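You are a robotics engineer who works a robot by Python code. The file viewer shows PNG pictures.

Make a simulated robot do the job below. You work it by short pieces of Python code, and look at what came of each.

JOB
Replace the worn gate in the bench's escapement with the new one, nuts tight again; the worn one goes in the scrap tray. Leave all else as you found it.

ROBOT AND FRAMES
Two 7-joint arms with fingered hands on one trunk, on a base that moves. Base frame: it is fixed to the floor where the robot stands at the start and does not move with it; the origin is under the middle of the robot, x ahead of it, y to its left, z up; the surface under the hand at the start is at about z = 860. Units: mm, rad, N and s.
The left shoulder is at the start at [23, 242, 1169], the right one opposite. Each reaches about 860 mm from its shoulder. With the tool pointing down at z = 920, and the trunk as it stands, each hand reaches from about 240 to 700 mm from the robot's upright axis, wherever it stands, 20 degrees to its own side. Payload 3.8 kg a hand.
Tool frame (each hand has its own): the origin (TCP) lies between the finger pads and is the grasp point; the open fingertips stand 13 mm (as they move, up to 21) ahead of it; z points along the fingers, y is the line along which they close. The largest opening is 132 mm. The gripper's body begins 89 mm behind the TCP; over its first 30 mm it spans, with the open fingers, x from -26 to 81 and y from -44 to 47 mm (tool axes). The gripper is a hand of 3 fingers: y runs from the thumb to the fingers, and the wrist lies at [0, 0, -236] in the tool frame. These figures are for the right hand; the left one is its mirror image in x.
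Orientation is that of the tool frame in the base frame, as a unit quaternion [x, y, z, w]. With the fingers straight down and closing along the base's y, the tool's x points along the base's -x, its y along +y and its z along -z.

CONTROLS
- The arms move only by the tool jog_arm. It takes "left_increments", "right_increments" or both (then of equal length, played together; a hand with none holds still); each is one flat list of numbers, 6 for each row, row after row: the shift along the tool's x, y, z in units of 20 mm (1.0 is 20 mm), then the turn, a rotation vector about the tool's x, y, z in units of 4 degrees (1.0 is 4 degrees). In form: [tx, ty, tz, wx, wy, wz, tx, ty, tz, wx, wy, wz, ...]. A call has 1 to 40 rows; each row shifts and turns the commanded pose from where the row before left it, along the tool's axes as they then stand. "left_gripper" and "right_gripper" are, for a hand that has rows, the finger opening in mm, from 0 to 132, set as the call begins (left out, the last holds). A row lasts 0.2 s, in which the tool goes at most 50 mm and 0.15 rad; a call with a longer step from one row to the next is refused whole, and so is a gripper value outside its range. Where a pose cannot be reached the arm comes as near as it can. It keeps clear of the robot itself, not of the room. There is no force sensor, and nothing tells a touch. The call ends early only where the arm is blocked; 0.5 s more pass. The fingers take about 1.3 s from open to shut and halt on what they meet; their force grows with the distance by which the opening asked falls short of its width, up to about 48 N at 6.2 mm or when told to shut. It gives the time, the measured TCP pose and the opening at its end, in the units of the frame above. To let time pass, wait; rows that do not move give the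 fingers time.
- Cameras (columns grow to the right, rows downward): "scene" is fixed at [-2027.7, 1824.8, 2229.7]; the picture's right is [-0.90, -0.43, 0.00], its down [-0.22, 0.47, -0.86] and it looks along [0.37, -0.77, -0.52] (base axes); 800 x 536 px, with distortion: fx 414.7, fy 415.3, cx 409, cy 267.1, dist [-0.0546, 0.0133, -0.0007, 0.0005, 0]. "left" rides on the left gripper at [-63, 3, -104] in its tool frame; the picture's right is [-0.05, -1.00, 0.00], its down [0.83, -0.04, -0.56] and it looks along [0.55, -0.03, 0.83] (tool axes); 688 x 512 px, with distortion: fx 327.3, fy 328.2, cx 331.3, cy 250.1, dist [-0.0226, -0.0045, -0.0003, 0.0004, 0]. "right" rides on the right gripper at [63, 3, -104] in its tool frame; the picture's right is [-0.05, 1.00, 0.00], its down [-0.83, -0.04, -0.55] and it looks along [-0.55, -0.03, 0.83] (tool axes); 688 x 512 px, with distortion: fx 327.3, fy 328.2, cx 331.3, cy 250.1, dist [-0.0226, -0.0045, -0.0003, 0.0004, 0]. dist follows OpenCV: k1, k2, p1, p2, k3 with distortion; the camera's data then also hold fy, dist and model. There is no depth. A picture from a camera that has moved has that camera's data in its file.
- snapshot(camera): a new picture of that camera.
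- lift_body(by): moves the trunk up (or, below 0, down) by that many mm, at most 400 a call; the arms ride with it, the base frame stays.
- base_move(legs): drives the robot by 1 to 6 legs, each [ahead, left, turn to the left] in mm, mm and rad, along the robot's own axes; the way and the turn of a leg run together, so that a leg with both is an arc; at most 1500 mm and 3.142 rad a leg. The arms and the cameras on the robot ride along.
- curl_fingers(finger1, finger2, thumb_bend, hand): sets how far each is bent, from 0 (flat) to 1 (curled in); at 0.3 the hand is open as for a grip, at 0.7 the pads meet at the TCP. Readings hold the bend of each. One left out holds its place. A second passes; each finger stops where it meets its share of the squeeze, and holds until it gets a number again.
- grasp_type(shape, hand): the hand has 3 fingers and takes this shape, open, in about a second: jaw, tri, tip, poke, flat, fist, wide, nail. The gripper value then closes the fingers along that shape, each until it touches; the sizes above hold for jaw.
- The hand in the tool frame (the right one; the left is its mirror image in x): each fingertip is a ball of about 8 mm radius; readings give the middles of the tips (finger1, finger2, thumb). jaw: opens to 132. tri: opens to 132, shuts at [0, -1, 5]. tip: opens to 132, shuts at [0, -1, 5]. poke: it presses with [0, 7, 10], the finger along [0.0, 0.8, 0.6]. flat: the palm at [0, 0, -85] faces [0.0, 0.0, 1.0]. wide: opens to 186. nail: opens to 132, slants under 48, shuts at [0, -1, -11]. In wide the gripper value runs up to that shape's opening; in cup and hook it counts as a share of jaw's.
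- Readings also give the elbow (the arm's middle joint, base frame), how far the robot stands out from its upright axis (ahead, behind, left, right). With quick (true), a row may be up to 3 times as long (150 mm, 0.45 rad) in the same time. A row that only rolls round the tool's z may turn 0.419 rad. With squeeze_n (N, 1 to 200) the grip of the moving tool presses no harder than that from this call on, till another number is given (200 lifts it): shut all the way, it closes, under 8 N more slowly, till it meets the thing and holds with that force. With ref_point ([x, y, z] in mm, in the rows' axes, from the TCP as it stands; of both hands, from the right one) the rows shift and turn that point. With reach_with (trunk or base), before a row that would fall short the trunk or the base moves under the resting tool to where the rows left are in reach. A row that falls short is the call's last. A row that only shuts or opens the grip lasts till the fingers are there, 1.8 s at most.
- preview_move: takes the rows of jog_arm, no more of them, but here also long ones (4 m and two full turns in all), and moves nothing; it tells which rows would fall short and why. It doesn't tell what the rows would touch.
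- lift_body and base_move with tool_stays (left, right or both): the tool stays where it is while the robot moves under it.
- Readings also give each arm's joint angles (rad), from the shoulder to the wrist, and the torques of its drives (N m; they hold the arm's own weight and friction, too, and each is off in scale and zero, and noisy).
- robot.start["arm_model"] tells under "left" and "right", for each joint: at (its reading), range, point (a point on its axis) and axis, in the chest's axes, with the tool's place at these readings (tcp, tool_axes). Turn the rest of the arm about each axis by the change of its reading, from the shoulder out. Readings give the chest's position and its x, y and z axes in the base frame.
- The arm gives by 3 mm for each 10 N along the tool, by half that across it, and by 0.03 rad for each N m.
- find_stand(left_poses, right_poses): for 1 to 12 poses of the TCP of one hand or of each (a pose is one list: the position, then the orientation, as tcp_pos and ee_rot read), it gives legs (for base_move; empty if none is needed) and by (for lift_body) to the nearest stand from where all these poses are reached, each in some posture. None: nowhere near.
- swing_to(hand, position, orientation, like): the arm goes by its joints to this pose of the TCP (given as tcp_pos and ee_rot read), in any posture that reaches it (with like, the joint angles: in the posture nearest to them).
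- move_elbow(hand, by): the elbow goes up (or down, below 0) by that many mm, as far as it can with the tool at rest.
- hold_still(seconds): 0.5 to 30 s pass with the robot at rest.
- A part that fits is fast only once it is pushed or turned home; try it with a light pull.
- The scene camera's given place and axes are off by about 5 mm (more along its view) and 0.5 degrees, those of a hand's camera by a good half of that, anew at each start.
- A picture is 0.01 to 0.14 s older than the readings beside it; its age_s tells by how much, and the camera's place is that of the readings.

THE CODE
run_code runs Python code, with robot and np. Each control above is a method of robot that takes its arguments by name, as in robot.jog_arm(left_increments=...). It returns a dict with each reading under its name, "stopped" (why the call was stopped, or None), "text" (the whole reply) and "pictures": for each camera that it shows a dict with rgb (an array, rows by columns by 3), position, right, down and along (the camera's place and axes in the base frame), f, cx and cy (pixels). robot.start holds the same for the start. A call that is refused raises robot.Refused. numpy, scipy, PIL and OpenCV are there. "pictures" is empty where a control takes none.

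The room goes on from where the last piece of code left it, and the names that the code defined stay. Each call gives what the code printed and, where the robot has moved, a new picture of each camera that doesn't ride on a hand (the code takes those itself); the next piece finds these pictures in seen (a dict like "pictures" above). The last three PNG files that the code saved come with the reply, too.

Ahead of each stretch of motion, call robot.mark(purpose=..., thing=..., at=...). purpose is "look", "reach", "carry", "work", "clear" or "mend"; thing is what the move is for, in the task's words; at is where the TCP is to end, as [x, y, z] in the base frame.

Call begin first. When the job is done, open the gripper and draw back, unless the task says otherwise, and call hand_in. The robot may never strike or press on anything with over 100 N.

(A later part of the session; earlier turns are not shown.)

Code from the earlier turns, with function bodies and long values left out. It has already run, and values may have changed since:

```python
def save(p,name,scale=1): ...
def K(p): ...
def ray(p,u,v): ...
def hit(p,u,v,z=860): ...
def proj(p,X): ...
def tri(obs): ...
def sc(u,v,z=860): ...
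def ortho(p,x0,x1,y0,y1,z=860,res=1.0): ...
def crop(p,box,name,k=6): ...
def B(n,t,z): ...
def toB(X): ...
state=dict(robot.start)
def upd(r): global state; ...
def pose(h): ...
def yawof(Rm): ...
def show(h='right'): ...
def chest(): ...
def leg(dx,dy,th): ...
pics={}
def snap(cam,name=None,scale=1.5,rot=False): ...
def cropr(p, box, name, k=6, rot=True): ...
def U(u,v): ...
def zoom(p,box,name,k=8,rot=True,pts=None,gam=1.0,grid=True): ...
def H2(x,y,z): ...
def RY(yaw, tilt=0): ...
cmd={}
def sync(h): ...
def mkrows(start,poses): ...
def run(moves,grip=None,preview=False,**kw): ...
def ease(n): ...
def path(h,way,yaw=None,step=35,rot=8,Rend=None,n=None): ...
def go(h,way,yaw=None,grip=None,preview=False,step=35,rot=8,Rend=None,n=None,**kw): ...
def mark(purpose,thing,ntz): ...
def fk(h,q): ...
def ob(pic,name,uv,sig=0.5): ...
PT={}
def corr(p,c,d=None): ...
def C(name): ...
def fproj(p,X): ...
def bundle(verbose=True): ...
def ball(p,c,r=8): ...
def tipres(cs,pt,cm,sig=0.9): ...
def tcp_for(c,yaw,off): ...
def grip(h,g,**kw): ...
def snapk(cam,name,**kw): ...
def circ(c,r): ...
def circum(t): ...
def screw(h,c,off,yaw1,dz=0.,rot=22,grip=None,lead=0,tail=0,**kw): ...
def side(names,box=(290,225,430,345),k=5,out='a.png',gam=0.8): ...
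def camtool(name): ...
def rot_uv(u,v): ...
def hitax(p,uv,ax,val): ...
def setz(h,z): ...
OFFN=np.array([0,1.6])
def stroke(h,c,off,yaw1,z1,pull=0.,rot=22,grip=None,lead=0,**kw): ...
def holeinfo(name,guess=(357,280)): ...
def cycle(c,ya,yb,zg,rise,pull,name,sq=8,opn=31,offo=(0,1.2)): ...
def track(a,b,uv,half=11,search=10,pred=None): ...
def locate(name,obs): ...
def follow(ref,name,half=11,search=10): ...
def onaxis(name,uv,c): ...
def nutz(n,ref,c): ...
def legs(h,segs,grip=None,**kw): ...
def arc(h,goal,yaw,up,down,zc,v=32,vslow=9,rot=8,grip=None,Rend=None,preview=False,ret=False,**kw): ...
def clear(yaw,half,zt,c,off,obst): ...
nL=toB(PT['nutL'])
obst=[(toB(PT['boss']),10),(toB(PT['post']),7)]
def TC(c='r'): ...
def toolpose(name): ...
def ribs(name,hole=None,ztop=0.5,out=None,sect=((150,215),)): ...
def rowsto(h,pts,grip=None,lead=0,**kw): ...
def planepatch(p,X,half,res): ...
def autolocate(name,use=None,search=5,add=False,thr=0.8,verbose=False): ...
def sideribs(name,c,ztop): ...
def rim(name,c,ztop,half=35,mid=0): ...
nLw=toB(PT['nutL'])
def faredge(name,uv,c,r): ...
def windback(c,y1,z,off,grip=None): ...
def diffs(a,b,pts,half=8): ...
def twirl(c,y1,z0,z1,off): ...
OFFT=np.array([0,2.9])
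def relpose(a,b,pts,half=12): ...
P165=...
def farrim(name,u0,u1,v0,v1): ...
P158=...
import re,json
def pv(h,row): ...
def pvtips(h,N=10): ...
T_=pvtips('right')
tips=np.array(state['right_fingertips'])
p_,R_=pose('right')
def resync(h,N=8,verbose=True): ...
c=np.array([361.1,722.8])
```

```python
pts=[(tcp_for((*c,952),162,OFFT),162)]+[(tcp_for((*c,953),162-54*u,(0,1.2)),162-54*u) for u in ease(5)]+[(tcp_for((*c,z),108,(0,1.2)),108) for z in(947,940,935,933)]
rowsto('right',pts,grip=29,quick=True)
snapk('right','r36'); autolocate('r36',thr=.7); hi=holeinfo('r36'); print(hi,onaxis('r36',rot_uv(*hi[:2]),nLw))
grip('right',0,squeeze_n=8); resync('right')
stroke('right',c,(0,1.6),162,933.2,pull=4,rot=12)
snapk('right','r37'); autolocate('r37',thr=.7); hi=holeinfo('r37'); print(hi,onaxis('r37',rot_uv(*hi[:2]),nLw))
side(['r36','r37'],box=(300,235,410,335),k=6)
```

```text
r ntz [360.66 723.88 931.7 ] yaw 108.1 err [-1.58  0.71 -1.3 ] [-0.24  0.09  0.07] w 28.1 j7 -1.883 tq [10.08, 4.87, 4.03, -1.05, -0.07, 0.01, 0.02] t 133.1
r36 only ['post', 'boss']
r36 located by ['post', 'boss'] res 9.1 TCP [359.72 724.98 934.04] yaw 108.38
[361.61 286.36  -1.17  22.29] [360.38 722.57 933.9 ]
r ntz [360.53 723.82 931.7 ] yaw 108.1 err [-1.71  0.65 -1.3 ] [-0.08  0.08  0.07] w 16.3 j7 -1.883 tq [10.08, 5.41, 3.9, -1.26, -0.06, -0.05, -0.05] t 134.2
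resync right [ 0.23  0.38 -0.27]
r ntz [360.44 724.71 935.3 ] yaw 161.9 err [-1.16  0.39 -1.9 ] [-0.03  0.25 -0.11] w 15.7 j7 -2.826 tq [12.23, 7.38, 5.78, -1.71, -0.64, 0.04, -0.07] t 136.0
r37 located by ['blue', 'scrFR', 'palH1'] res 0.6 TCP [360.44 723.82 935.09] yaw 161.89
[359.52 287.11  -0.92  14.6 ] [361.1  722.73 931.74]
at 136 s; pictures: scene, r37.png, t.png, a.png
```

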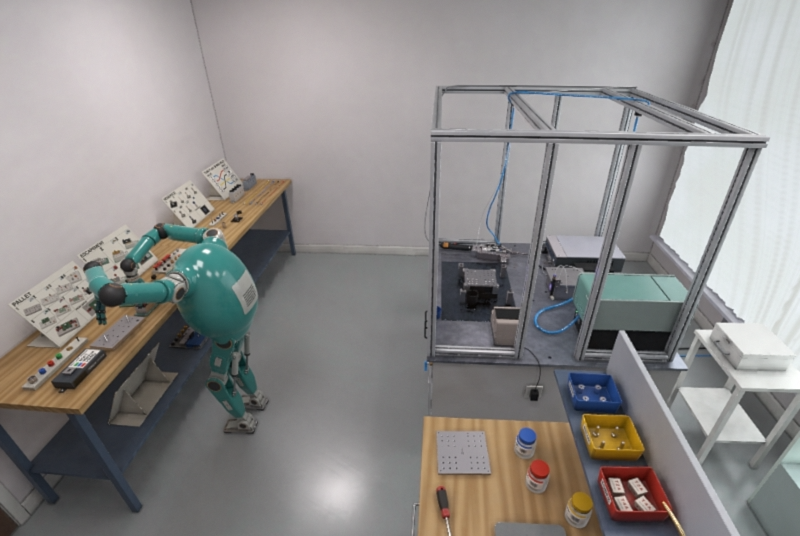

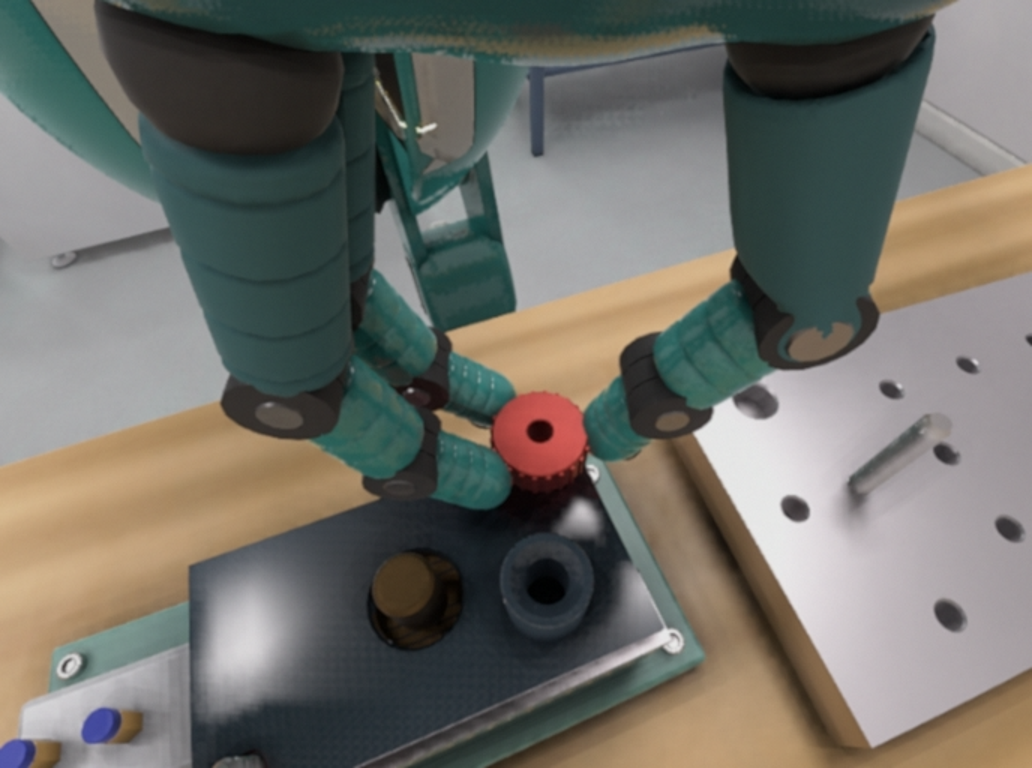

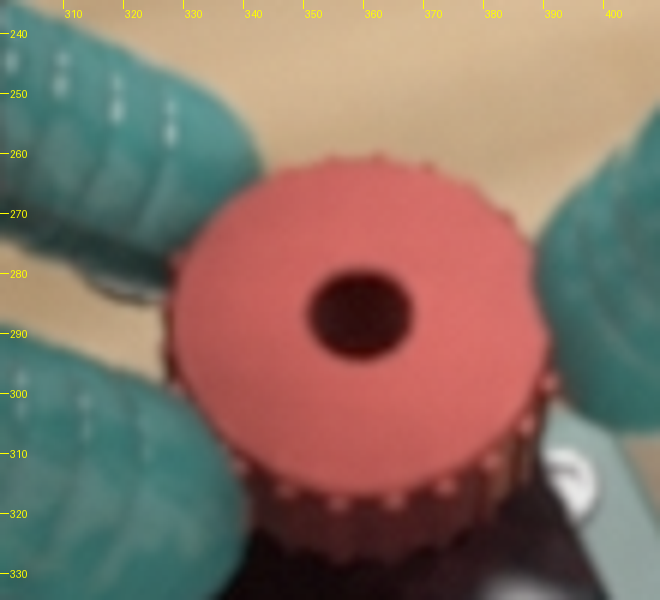

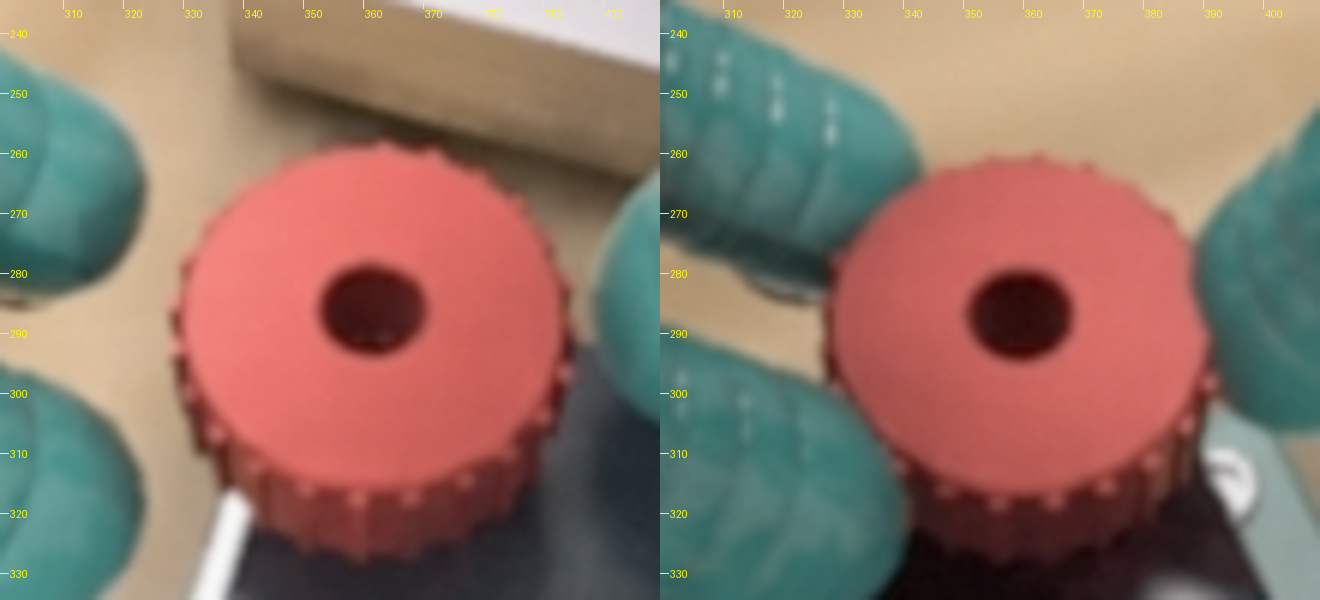

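```python
def short(c,ya,yb,zg,pull,name):
    screw('right',c,(0,1.2),ya,dz=setz('right',zg),rot=20,grip=28,lead=1)
    grip('right',0,squeeze_n=8); snapk('right',name+'a')
    stroke('right',c,(0,1.6),yb,zg+.2,pull=pull,rot=14)
    snapk('right',name); autolocate(name,thr=.7); hi=holeinfo(name); print(holeinfo(name+'a'),hi,onaxis(name,rot_uv(*hi[:2]),nLw))
c2=c+[0.9,-0.3]
short(c2,107,165,932.3,3.5,'r38')
side(['r37','r38a','r38'],box=(300,235,410,335),k=5)
```

```text
r ntz [362.01 723.79 932.6 ] yaw 107.0 err [-1.13  0.94  0.3 ] [-0.01 -0.16  0.04] w 26.6 j7 -1.871 tq [10.06, 5.35, 3.95, -1.2, -0.04, -0.04, -0.06] t 138.0
r ntz [362.04 723.57 932.1 ] yaw 107.3 err [-1.11  0.72 -0.2 ] [ 0.08 -0.08  0.3 ] w 17.9 j7 -1.876 tq [10.47, 5.04, 4.25, -1.0, -0.11, -0.07, 0.01] t 139.1
r ntz [361.67 724.56 936.2 ] yaw 164.9 err [-0.75  0.52  0.2 ] [-0.04  0.25 -0.13] w 17.4 j7 -2.883 tq [10.86, 5.71, 4.28, -0.69, -0.12, -0.09, 0.05] t 140.7
r38 located by ['blue', 'scrFR', 'palH1'] res 0.2 TCP [362.08 724.96 936.27] yaw 165.10
[356.55 283.13  -1.19  15.37] [355.75 282.91   6.28  21.79] [361.16 722.92 933.96]
at 141 s; pictures: scene, r38.png, t.png, a.png
```

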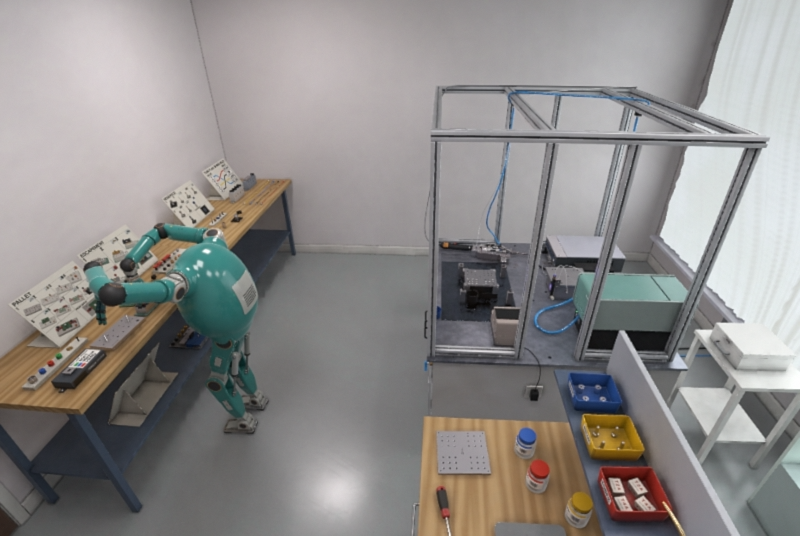

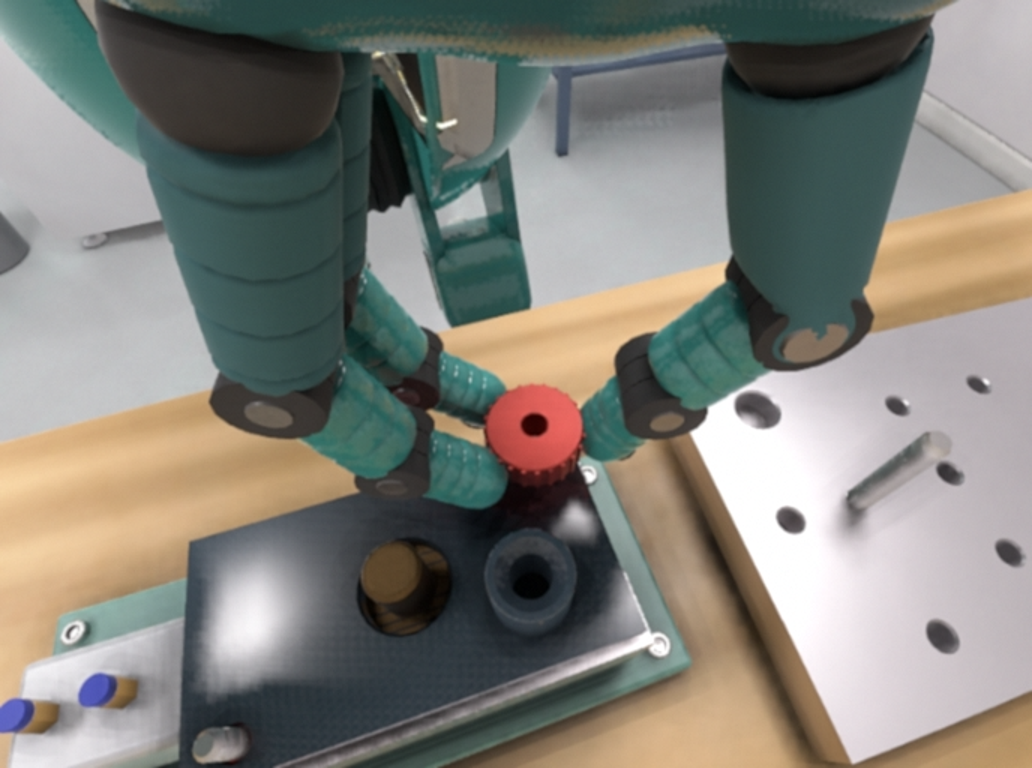

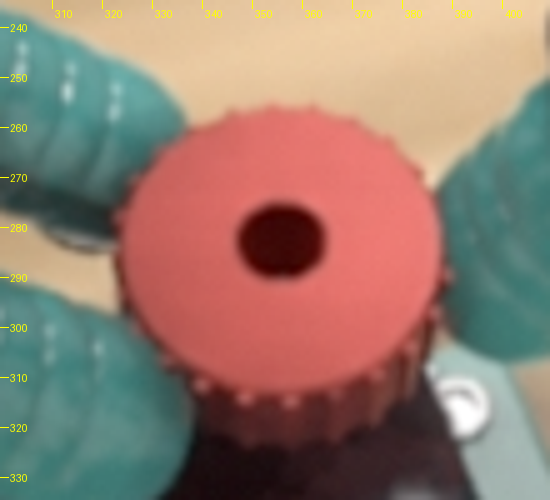

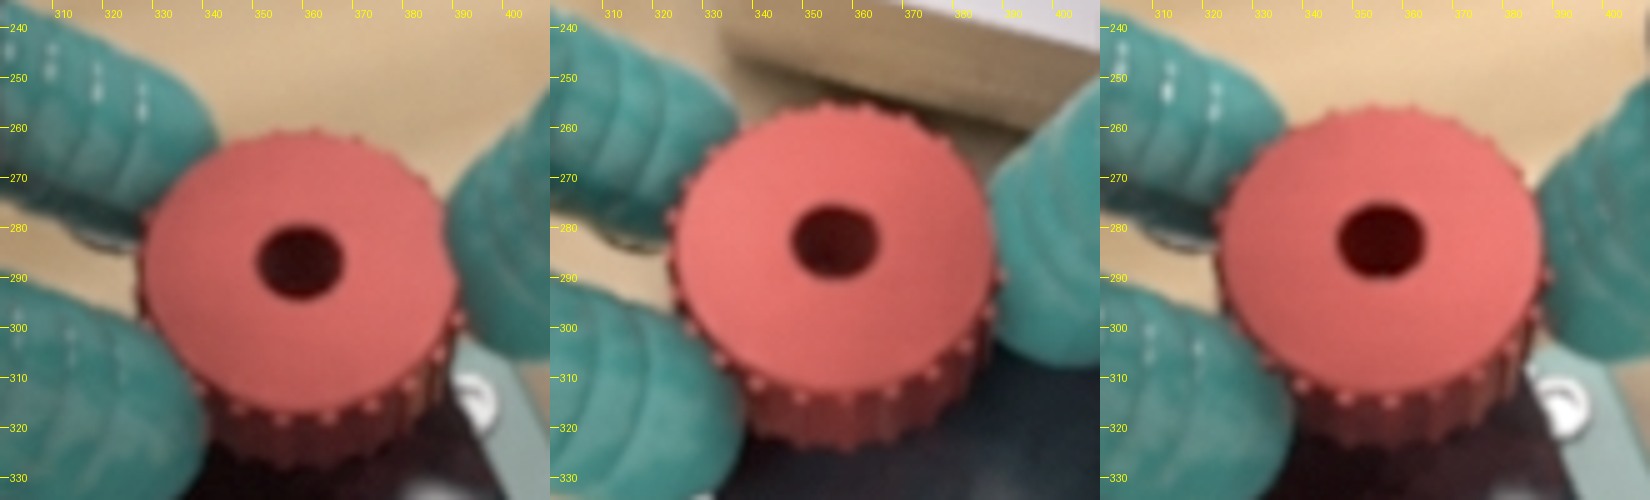

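```python
p0c=C('r0'); zz=zoom(pics['r0'],(235,70,300,120),'a.png',16,gam=0.8); zz1=zoom(pics['r1'],(625,55,688,100),'b.png',16,gam=0.8)
print(toB(hit(p0c,422,415.5,866)))
X,e=tri([(p0c,423.5,426),(C('r1'),*U(992,101))]); print(toB(X),e)
for n_,tl in((850,0),(850,15),(850,25)):
    P=list(B(n_,-160,890))+list(RY(0,-tl).as_quat()); 
    r=robot.find_stand(right_poses=[[float(v) for v in P]]); print(tl,RY(0,-tl).as_matrix()[:,2],r['text'])
sync('left'); resync('left')
go('left',[(395.2,711.1,985)],yaw=-127,preview=True)
```

```text
[ 847.61 -153.76  866.  ]
[ 845.69 -155.    885.25] [array([0.2, 0.5]), array([ 0.2, -0.5])]
0 [ 0.  0. -1.] legs: [[75.0, -975.0, 0.0], [0.0, 0.0, 1.047]]
by: -100.0
15 [ 0.24  0.09 -0.97] legs: [[225.0, -375.0, 0.0], [0.0, 0.0, 0.262]]
by: 0.0
25 [ 0.4   0.15 -0.91] legs: [[225.0, -375.0, 0.0], [0.0, 0.0, 0.262]]
by: 0.0
resync left [-0.68  0.88 -1.04]
left hand would fall short: row 11, 12, 13, 14, 15, 16, 17, 18 (row 11: joint 1, 2 at its end (1 is at the shoulder); short by 23.0 mm and 0.14 rad; the last pose is in reach with the trunk moved by -100.0 mm; with reach_with the robot looks for a place from which the rows are in reach)
left fingertips at the last pose, as now bent (base frame): [[185.0, 772.0, 980.0], [192.0, 795.0, 980.0], [45.0, 826.0, 982.0]]
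at 141 s; pictures: scene, a.png, b.png
```

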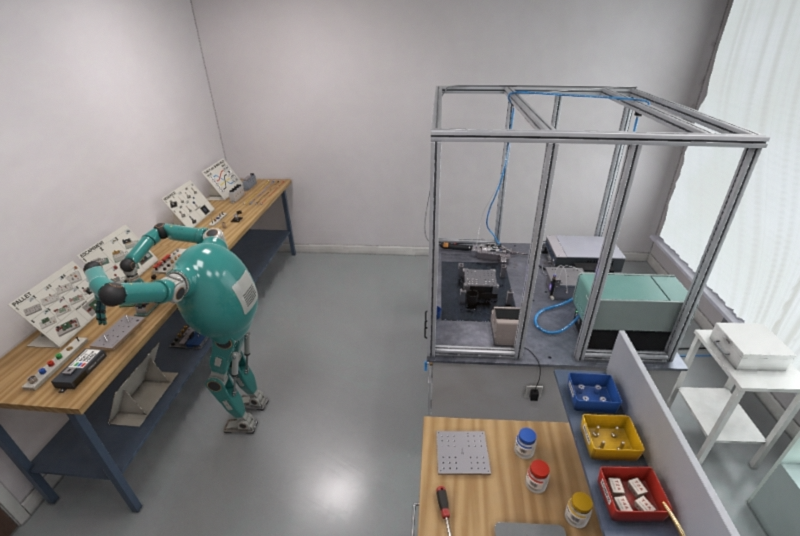

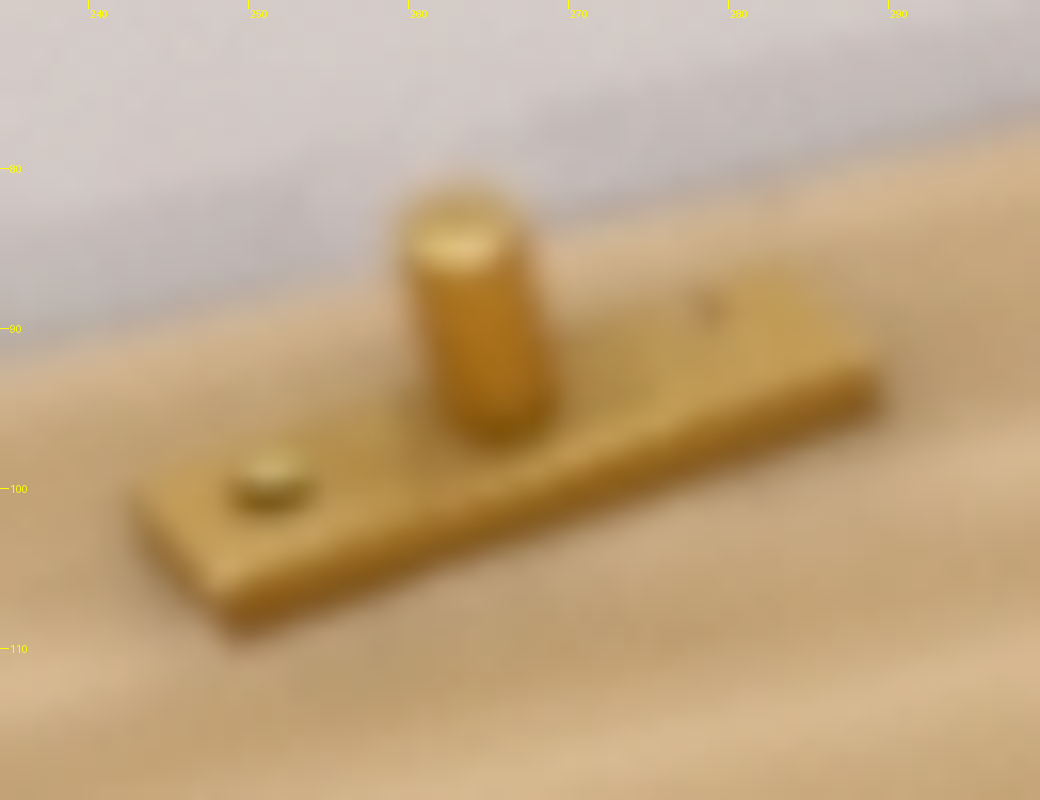

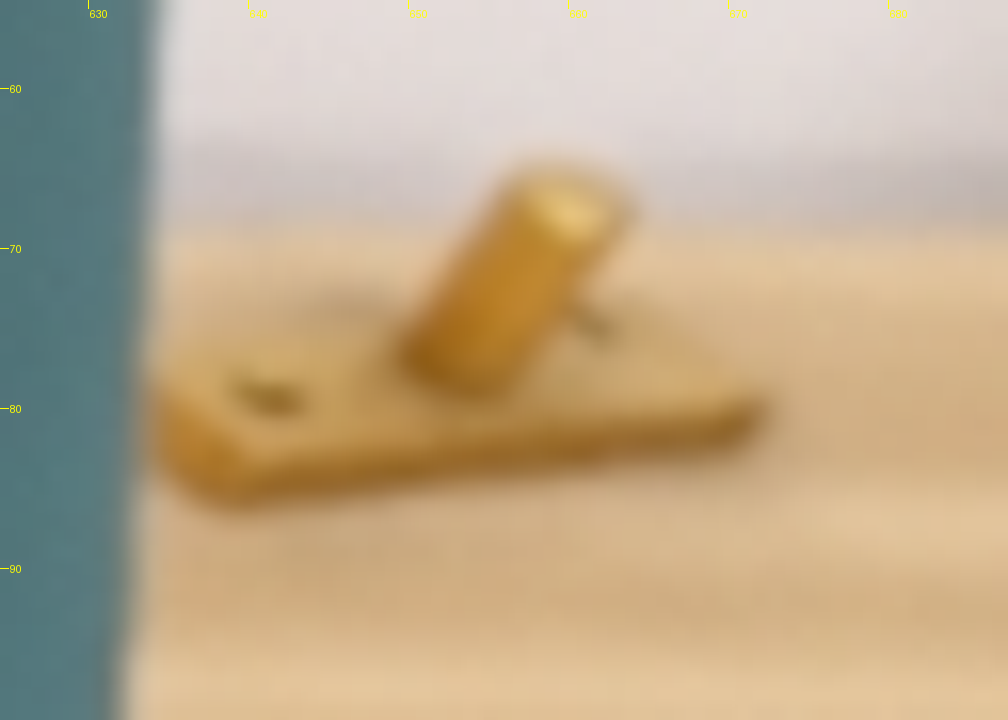

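```python
resync('right')
spot1=np.array([383,508,876.2])
mark('carry','front nut',spot1)
arc('right',tcp_for(spot1,60,OFFN),60,up=18,down=16,zc=985,vslow=7)
snapk('right','r39'); print(holeinfo('r39'),state['right_fingertips']); autolocate('r39',thr=.7)
hi=holeinfo('r39'); print(hitax(TC(),rot_uv(*hi[:2]),0,0))
```

```text
resync right [ 0.04 -0.18  0.35]
rows 20
r ntz [384.51 508.24 876.  ] yaw 60.3 err [ 0.12  1.04 -0.2 ] [0.   0.   0.33] w 17.4 j7 -1.377 tq [9.11, 4.82, 3.8, -0.1, -0.07, 0.02, 0.02] t 144.9
[355.86 283.09  -2.16  20.88] [[11.0, 16.0, 5.8], [-12.1, 15.8, 5.2], [0.5, -17.0, 4.4]]
r39 located by ['scrBR', 'gH1', 'gW'] res 0.5 TCP [383.91 508.71 876.86] yaw 60.16
[0.   2.18 1.84]
at 145 s; pictures: scene, r39.png
```

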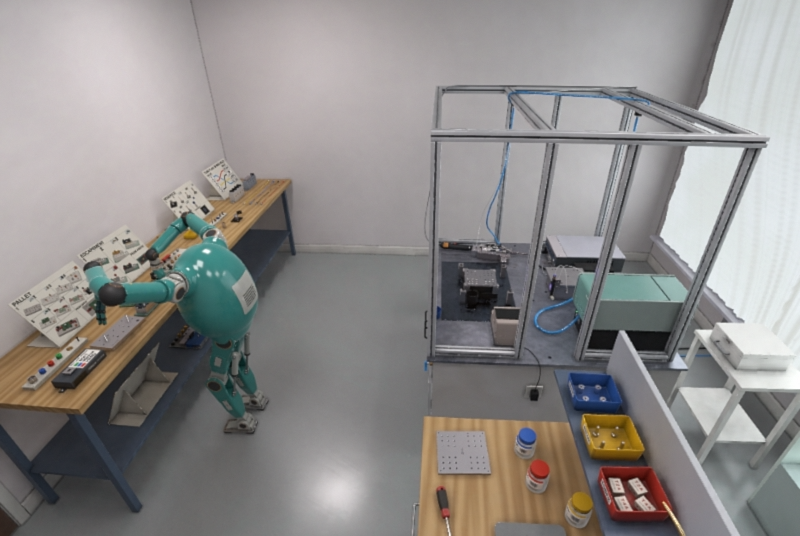

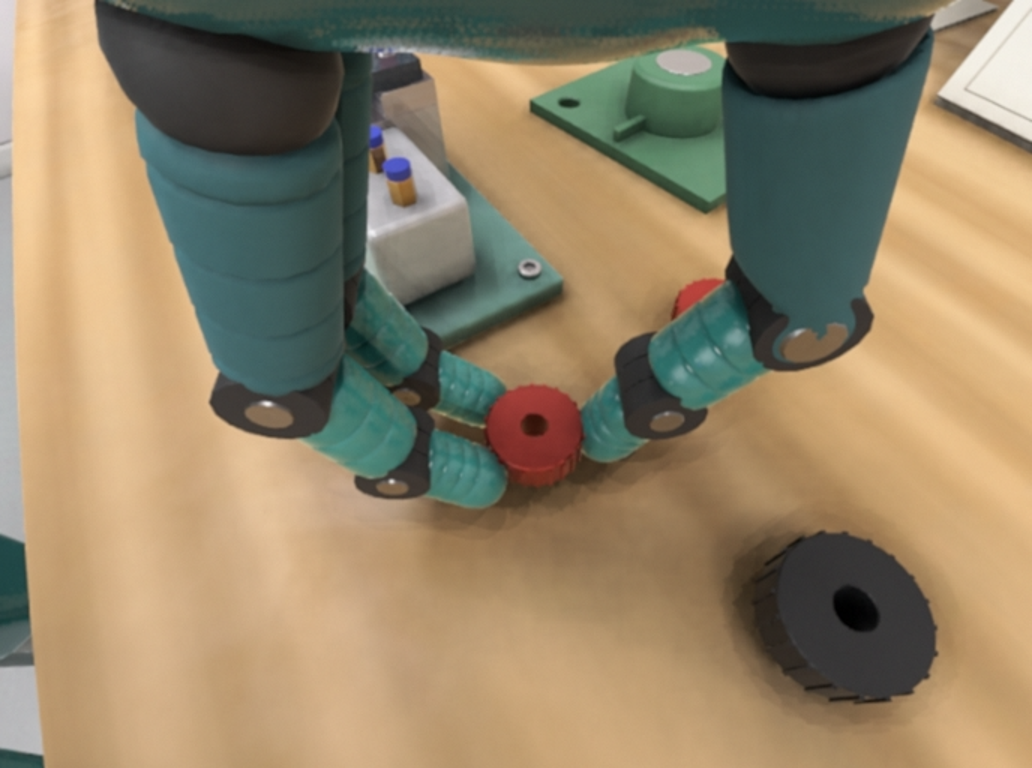

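```python
mark('clear','front nut',spot1)
grip('right',27); snapk('right','r40'); autolocate('r40',thr=.7); hi=holeinfo('r40'); parkL=toB(hit(C('r40'),*rot_uv(*hi[:2]),874.5)); print(hi,parkL)
bossc=toB(PT['boss']); OFFB=np.array([0,1.8]); YB=20
gb=np.array([bossc[0],bossc[1],930.5])
mark('reach','cover',gb)
arc('right',tcp_for(gb,YB,OFFB),YB,up=22,down=24,zc=995,vslow=10)
snapk('right','r41'); autolocate('r41',thr=.7)
```

```text
r ntz [384.56 508.11 876.4 ] yaw 60.3 err [0.18 0.91 0.2 ] [-0.11 -0.04  0.33] w 24.6 j7 -1.377 tq [9.17, 5.03, 3.71, -0.2, -0.02, -0.04, -0.02] t 145.9
r40 located by ['scrBR', 'gH1', 'gW'] res 0.2 TCP [384.07 508.51 876.52] yaw 60.30
[357.47 284.58  -2.64  20.43] [382.39 508.79 874.5 ]
rows 15
r ntz [395.66 711.26 930.7 ] yaw 20.0 err [-0.11  1.86  0.2 ] [-0.11  0.12 -0.04] w 24.8 j7 -0.485 tq [10.39, 5.66, 3.86, -0.97, -0.05, 0.06, 0.01] t 149.4
r41 located by ['blue', 'scrBR', 'post', 'boss'] res 1.1 TCP [396.25 711.73 931.39] yaw 20.19
at 149 s; pictures: scene, r40.png, r41.png
```

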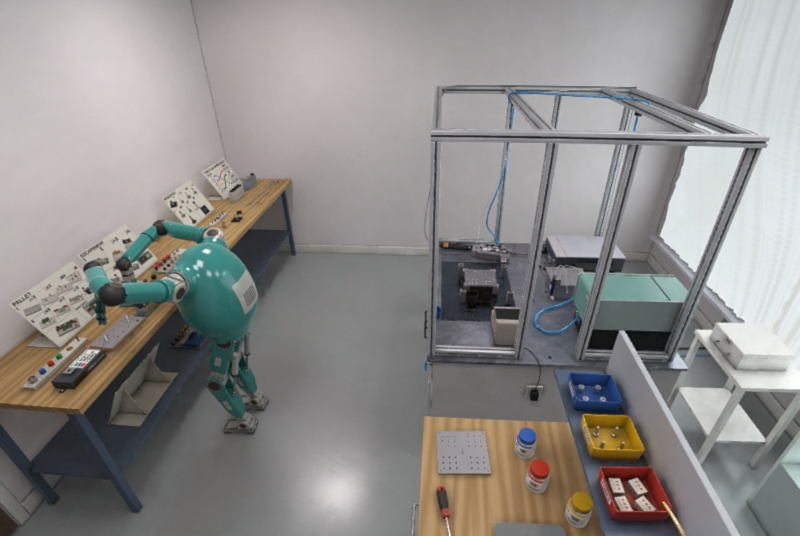

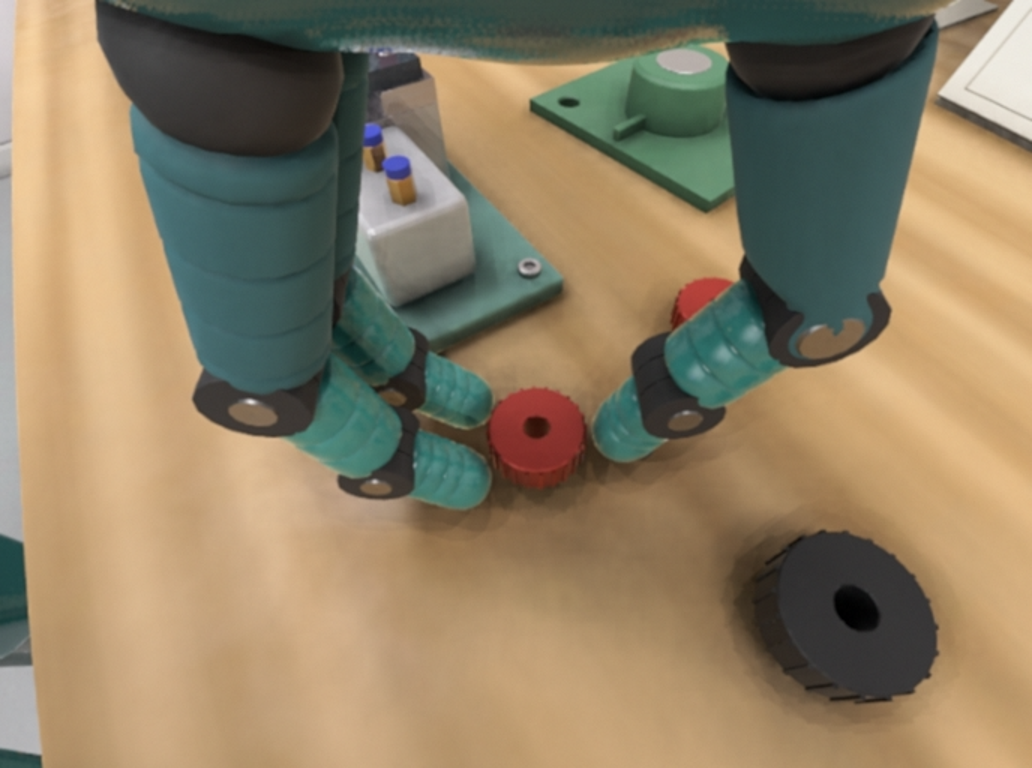

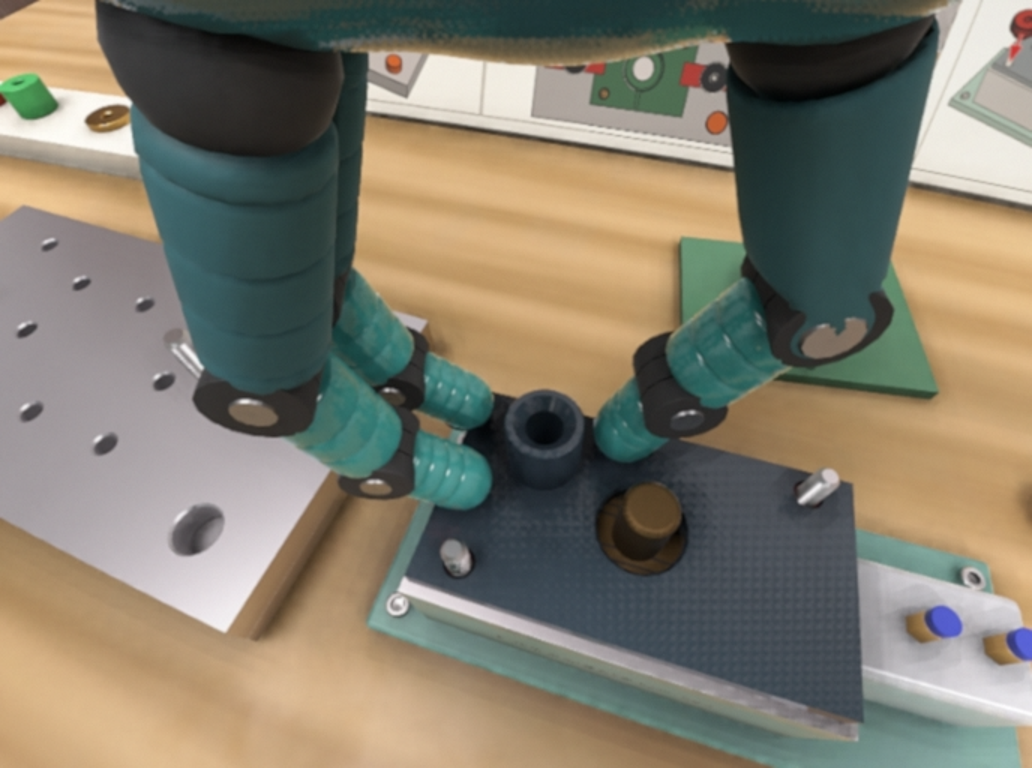

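```python
mark('carry','cover',(345,425,880))
grip('right',0,squeeze_n=30); snapk('right','r42'); autolocate('r42',use=['blue','blue2','scrBR','scrFL','post'],thr=.7); print(state['right_fingertips']); resync('right')
covcmd=cmd['right']; p0=toB(cmd['right'][0])
rowsto('right',[(p0+[0,0,dz],YB) for dz in(2,6,11,17,24,32,40)])
snapk('right','r43'); print(state['right_fingertips'])
```

```text
r ntz [395.58 710.22 931.8 ] yaw 20.0 err [-0.18  0.82  1.3 ] [-0.23  0.   -0.04] w 8.8 j7 -0.483 tq [10.82, 5.26, 4.34, -0.87, 0.07, 0.37, -0.03] t 150.5
r42 located by ['blue', 'scrBR', 'post'] res 0.3 TCP [396.09 711.54 931.94] yaw 20.07
[[12.4, 13.7, 4.4], [-11.5, 9.9, 4.8], [-0.1, -15.1, 4.4]]
resync right [-0.13  0.24 -0.13]
r ntz [394.32 710.27 970.7 ] yaw 20.0 err [-1.31  0.63  0.33] [-0.11  0.12 -0.04] w 8.8 j7 -0.494 tq [10.95, 5.7, 4.11, -1.36, 0.03, -0.12, 0.05] t 152.4
[[11.7, 12.0, 5.1], [-11.5, 9.9, 4.8], [0.0, -14.0, 4.2]]
at 152 s; pictures: scene, r42.png, r43.png
```

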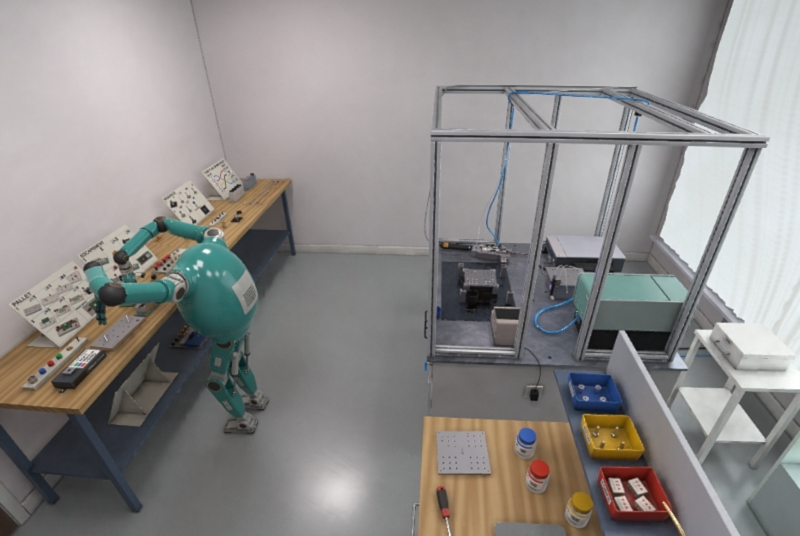

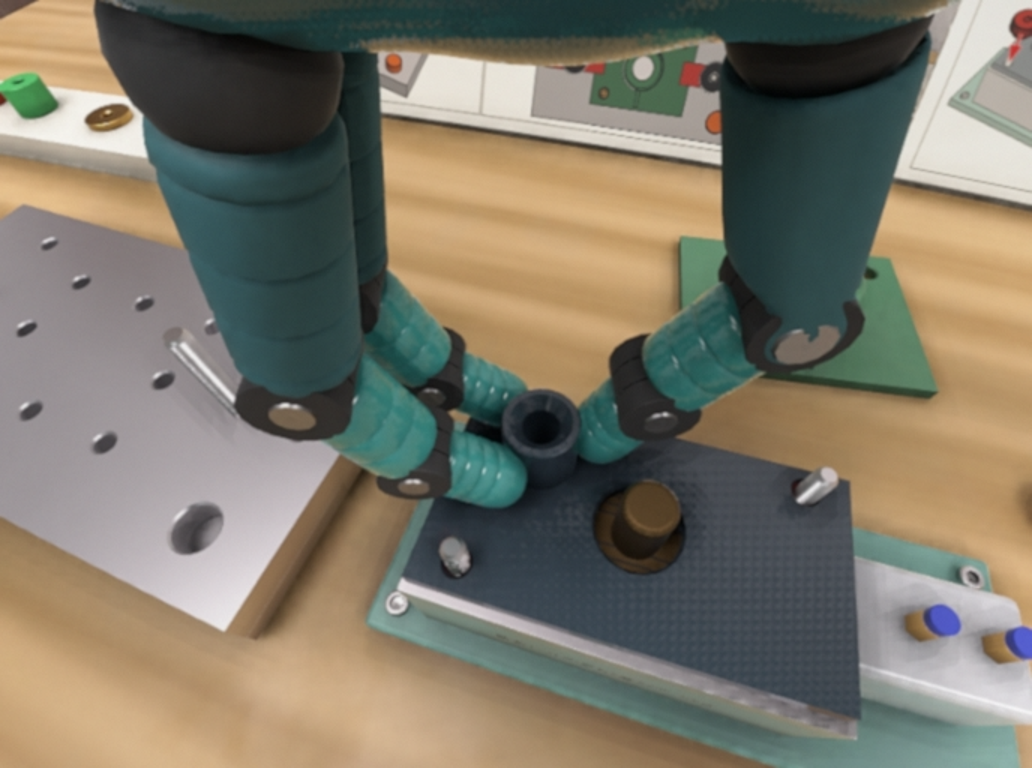

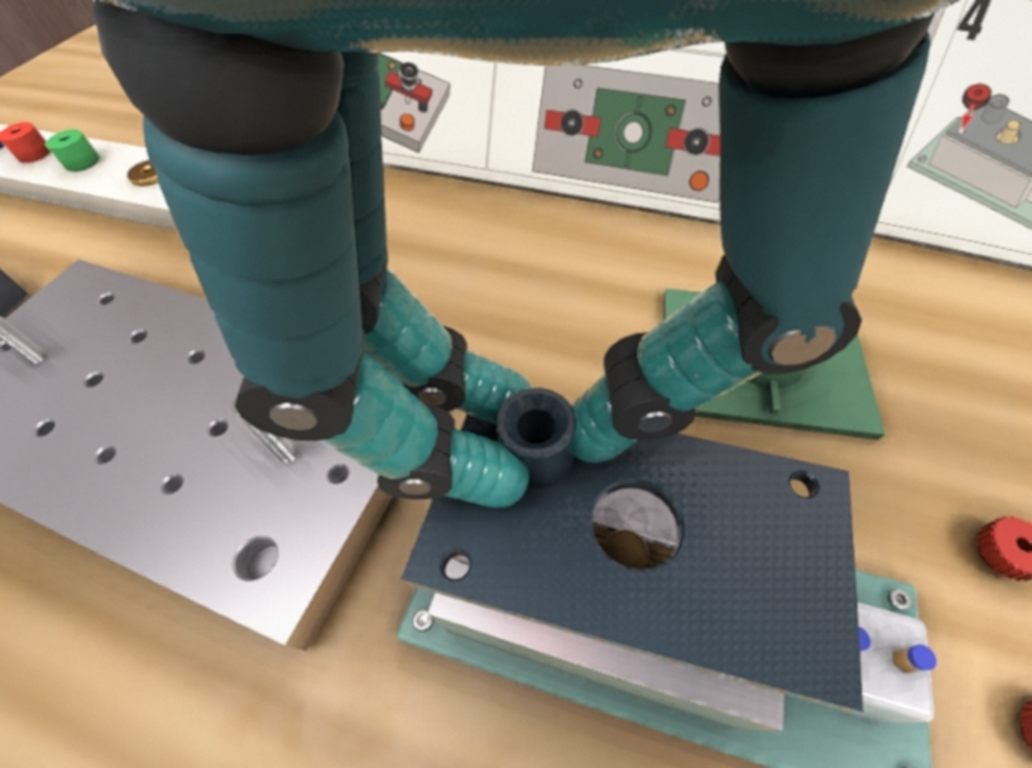

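```python
covspot=np.array([348,430,885.5])
mark('carry','cover',covspot)
arc('right',tcp_for(covspot,YB,OFFB),YB,up=1,down=24,zc=985,vslow=8,v=30)
snapk('right','r44'); print(state['right_fingertips']); resync('right')
```

```text
rows 16
r ntz [349.66 428.41 885.3 ] yaw 20.0 err [ 1.05  0.1  -0.2 ] [-0.11  0.12 -0.04] w 8.8 j7 -0.796 tq [7.35, 4.23, 3.47, -0.23, -0.03, -0.03, 0.04] t 156.0
[[11.7, 12.0, 5.1], [-11.5, 9.9, 4.8], [0.0, -14.0, 4.2]]
resync right [0.1  0.24 0.33]
at 156 s; pictures: scene, r44.png
```

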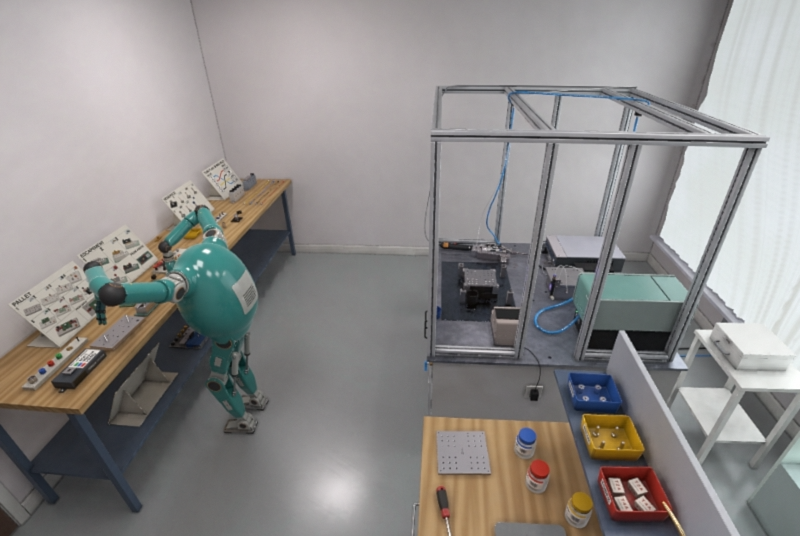

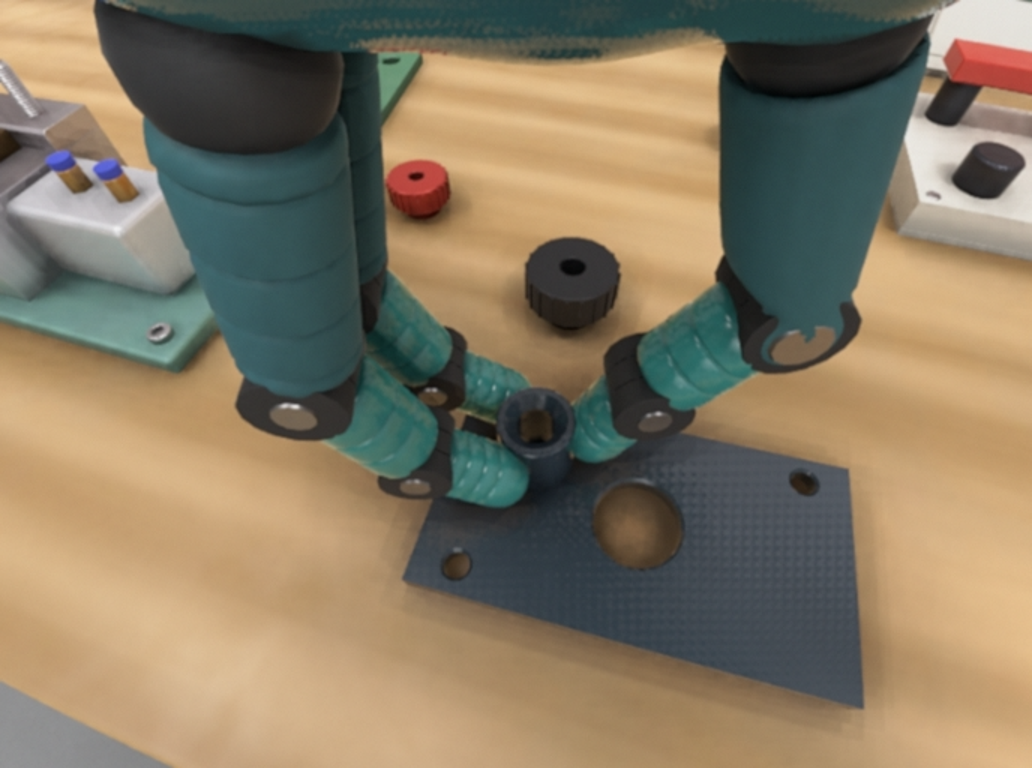

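```python
BX=(255,250,590,490)
za=zoom(pics['r41'],BX,'a.png',4,gam=0.55); zb=zoom(pics['r44'],BX,'b.png',4,gam=0.55)
```

```text
at 156 s; pictures: a.png, b.png
```

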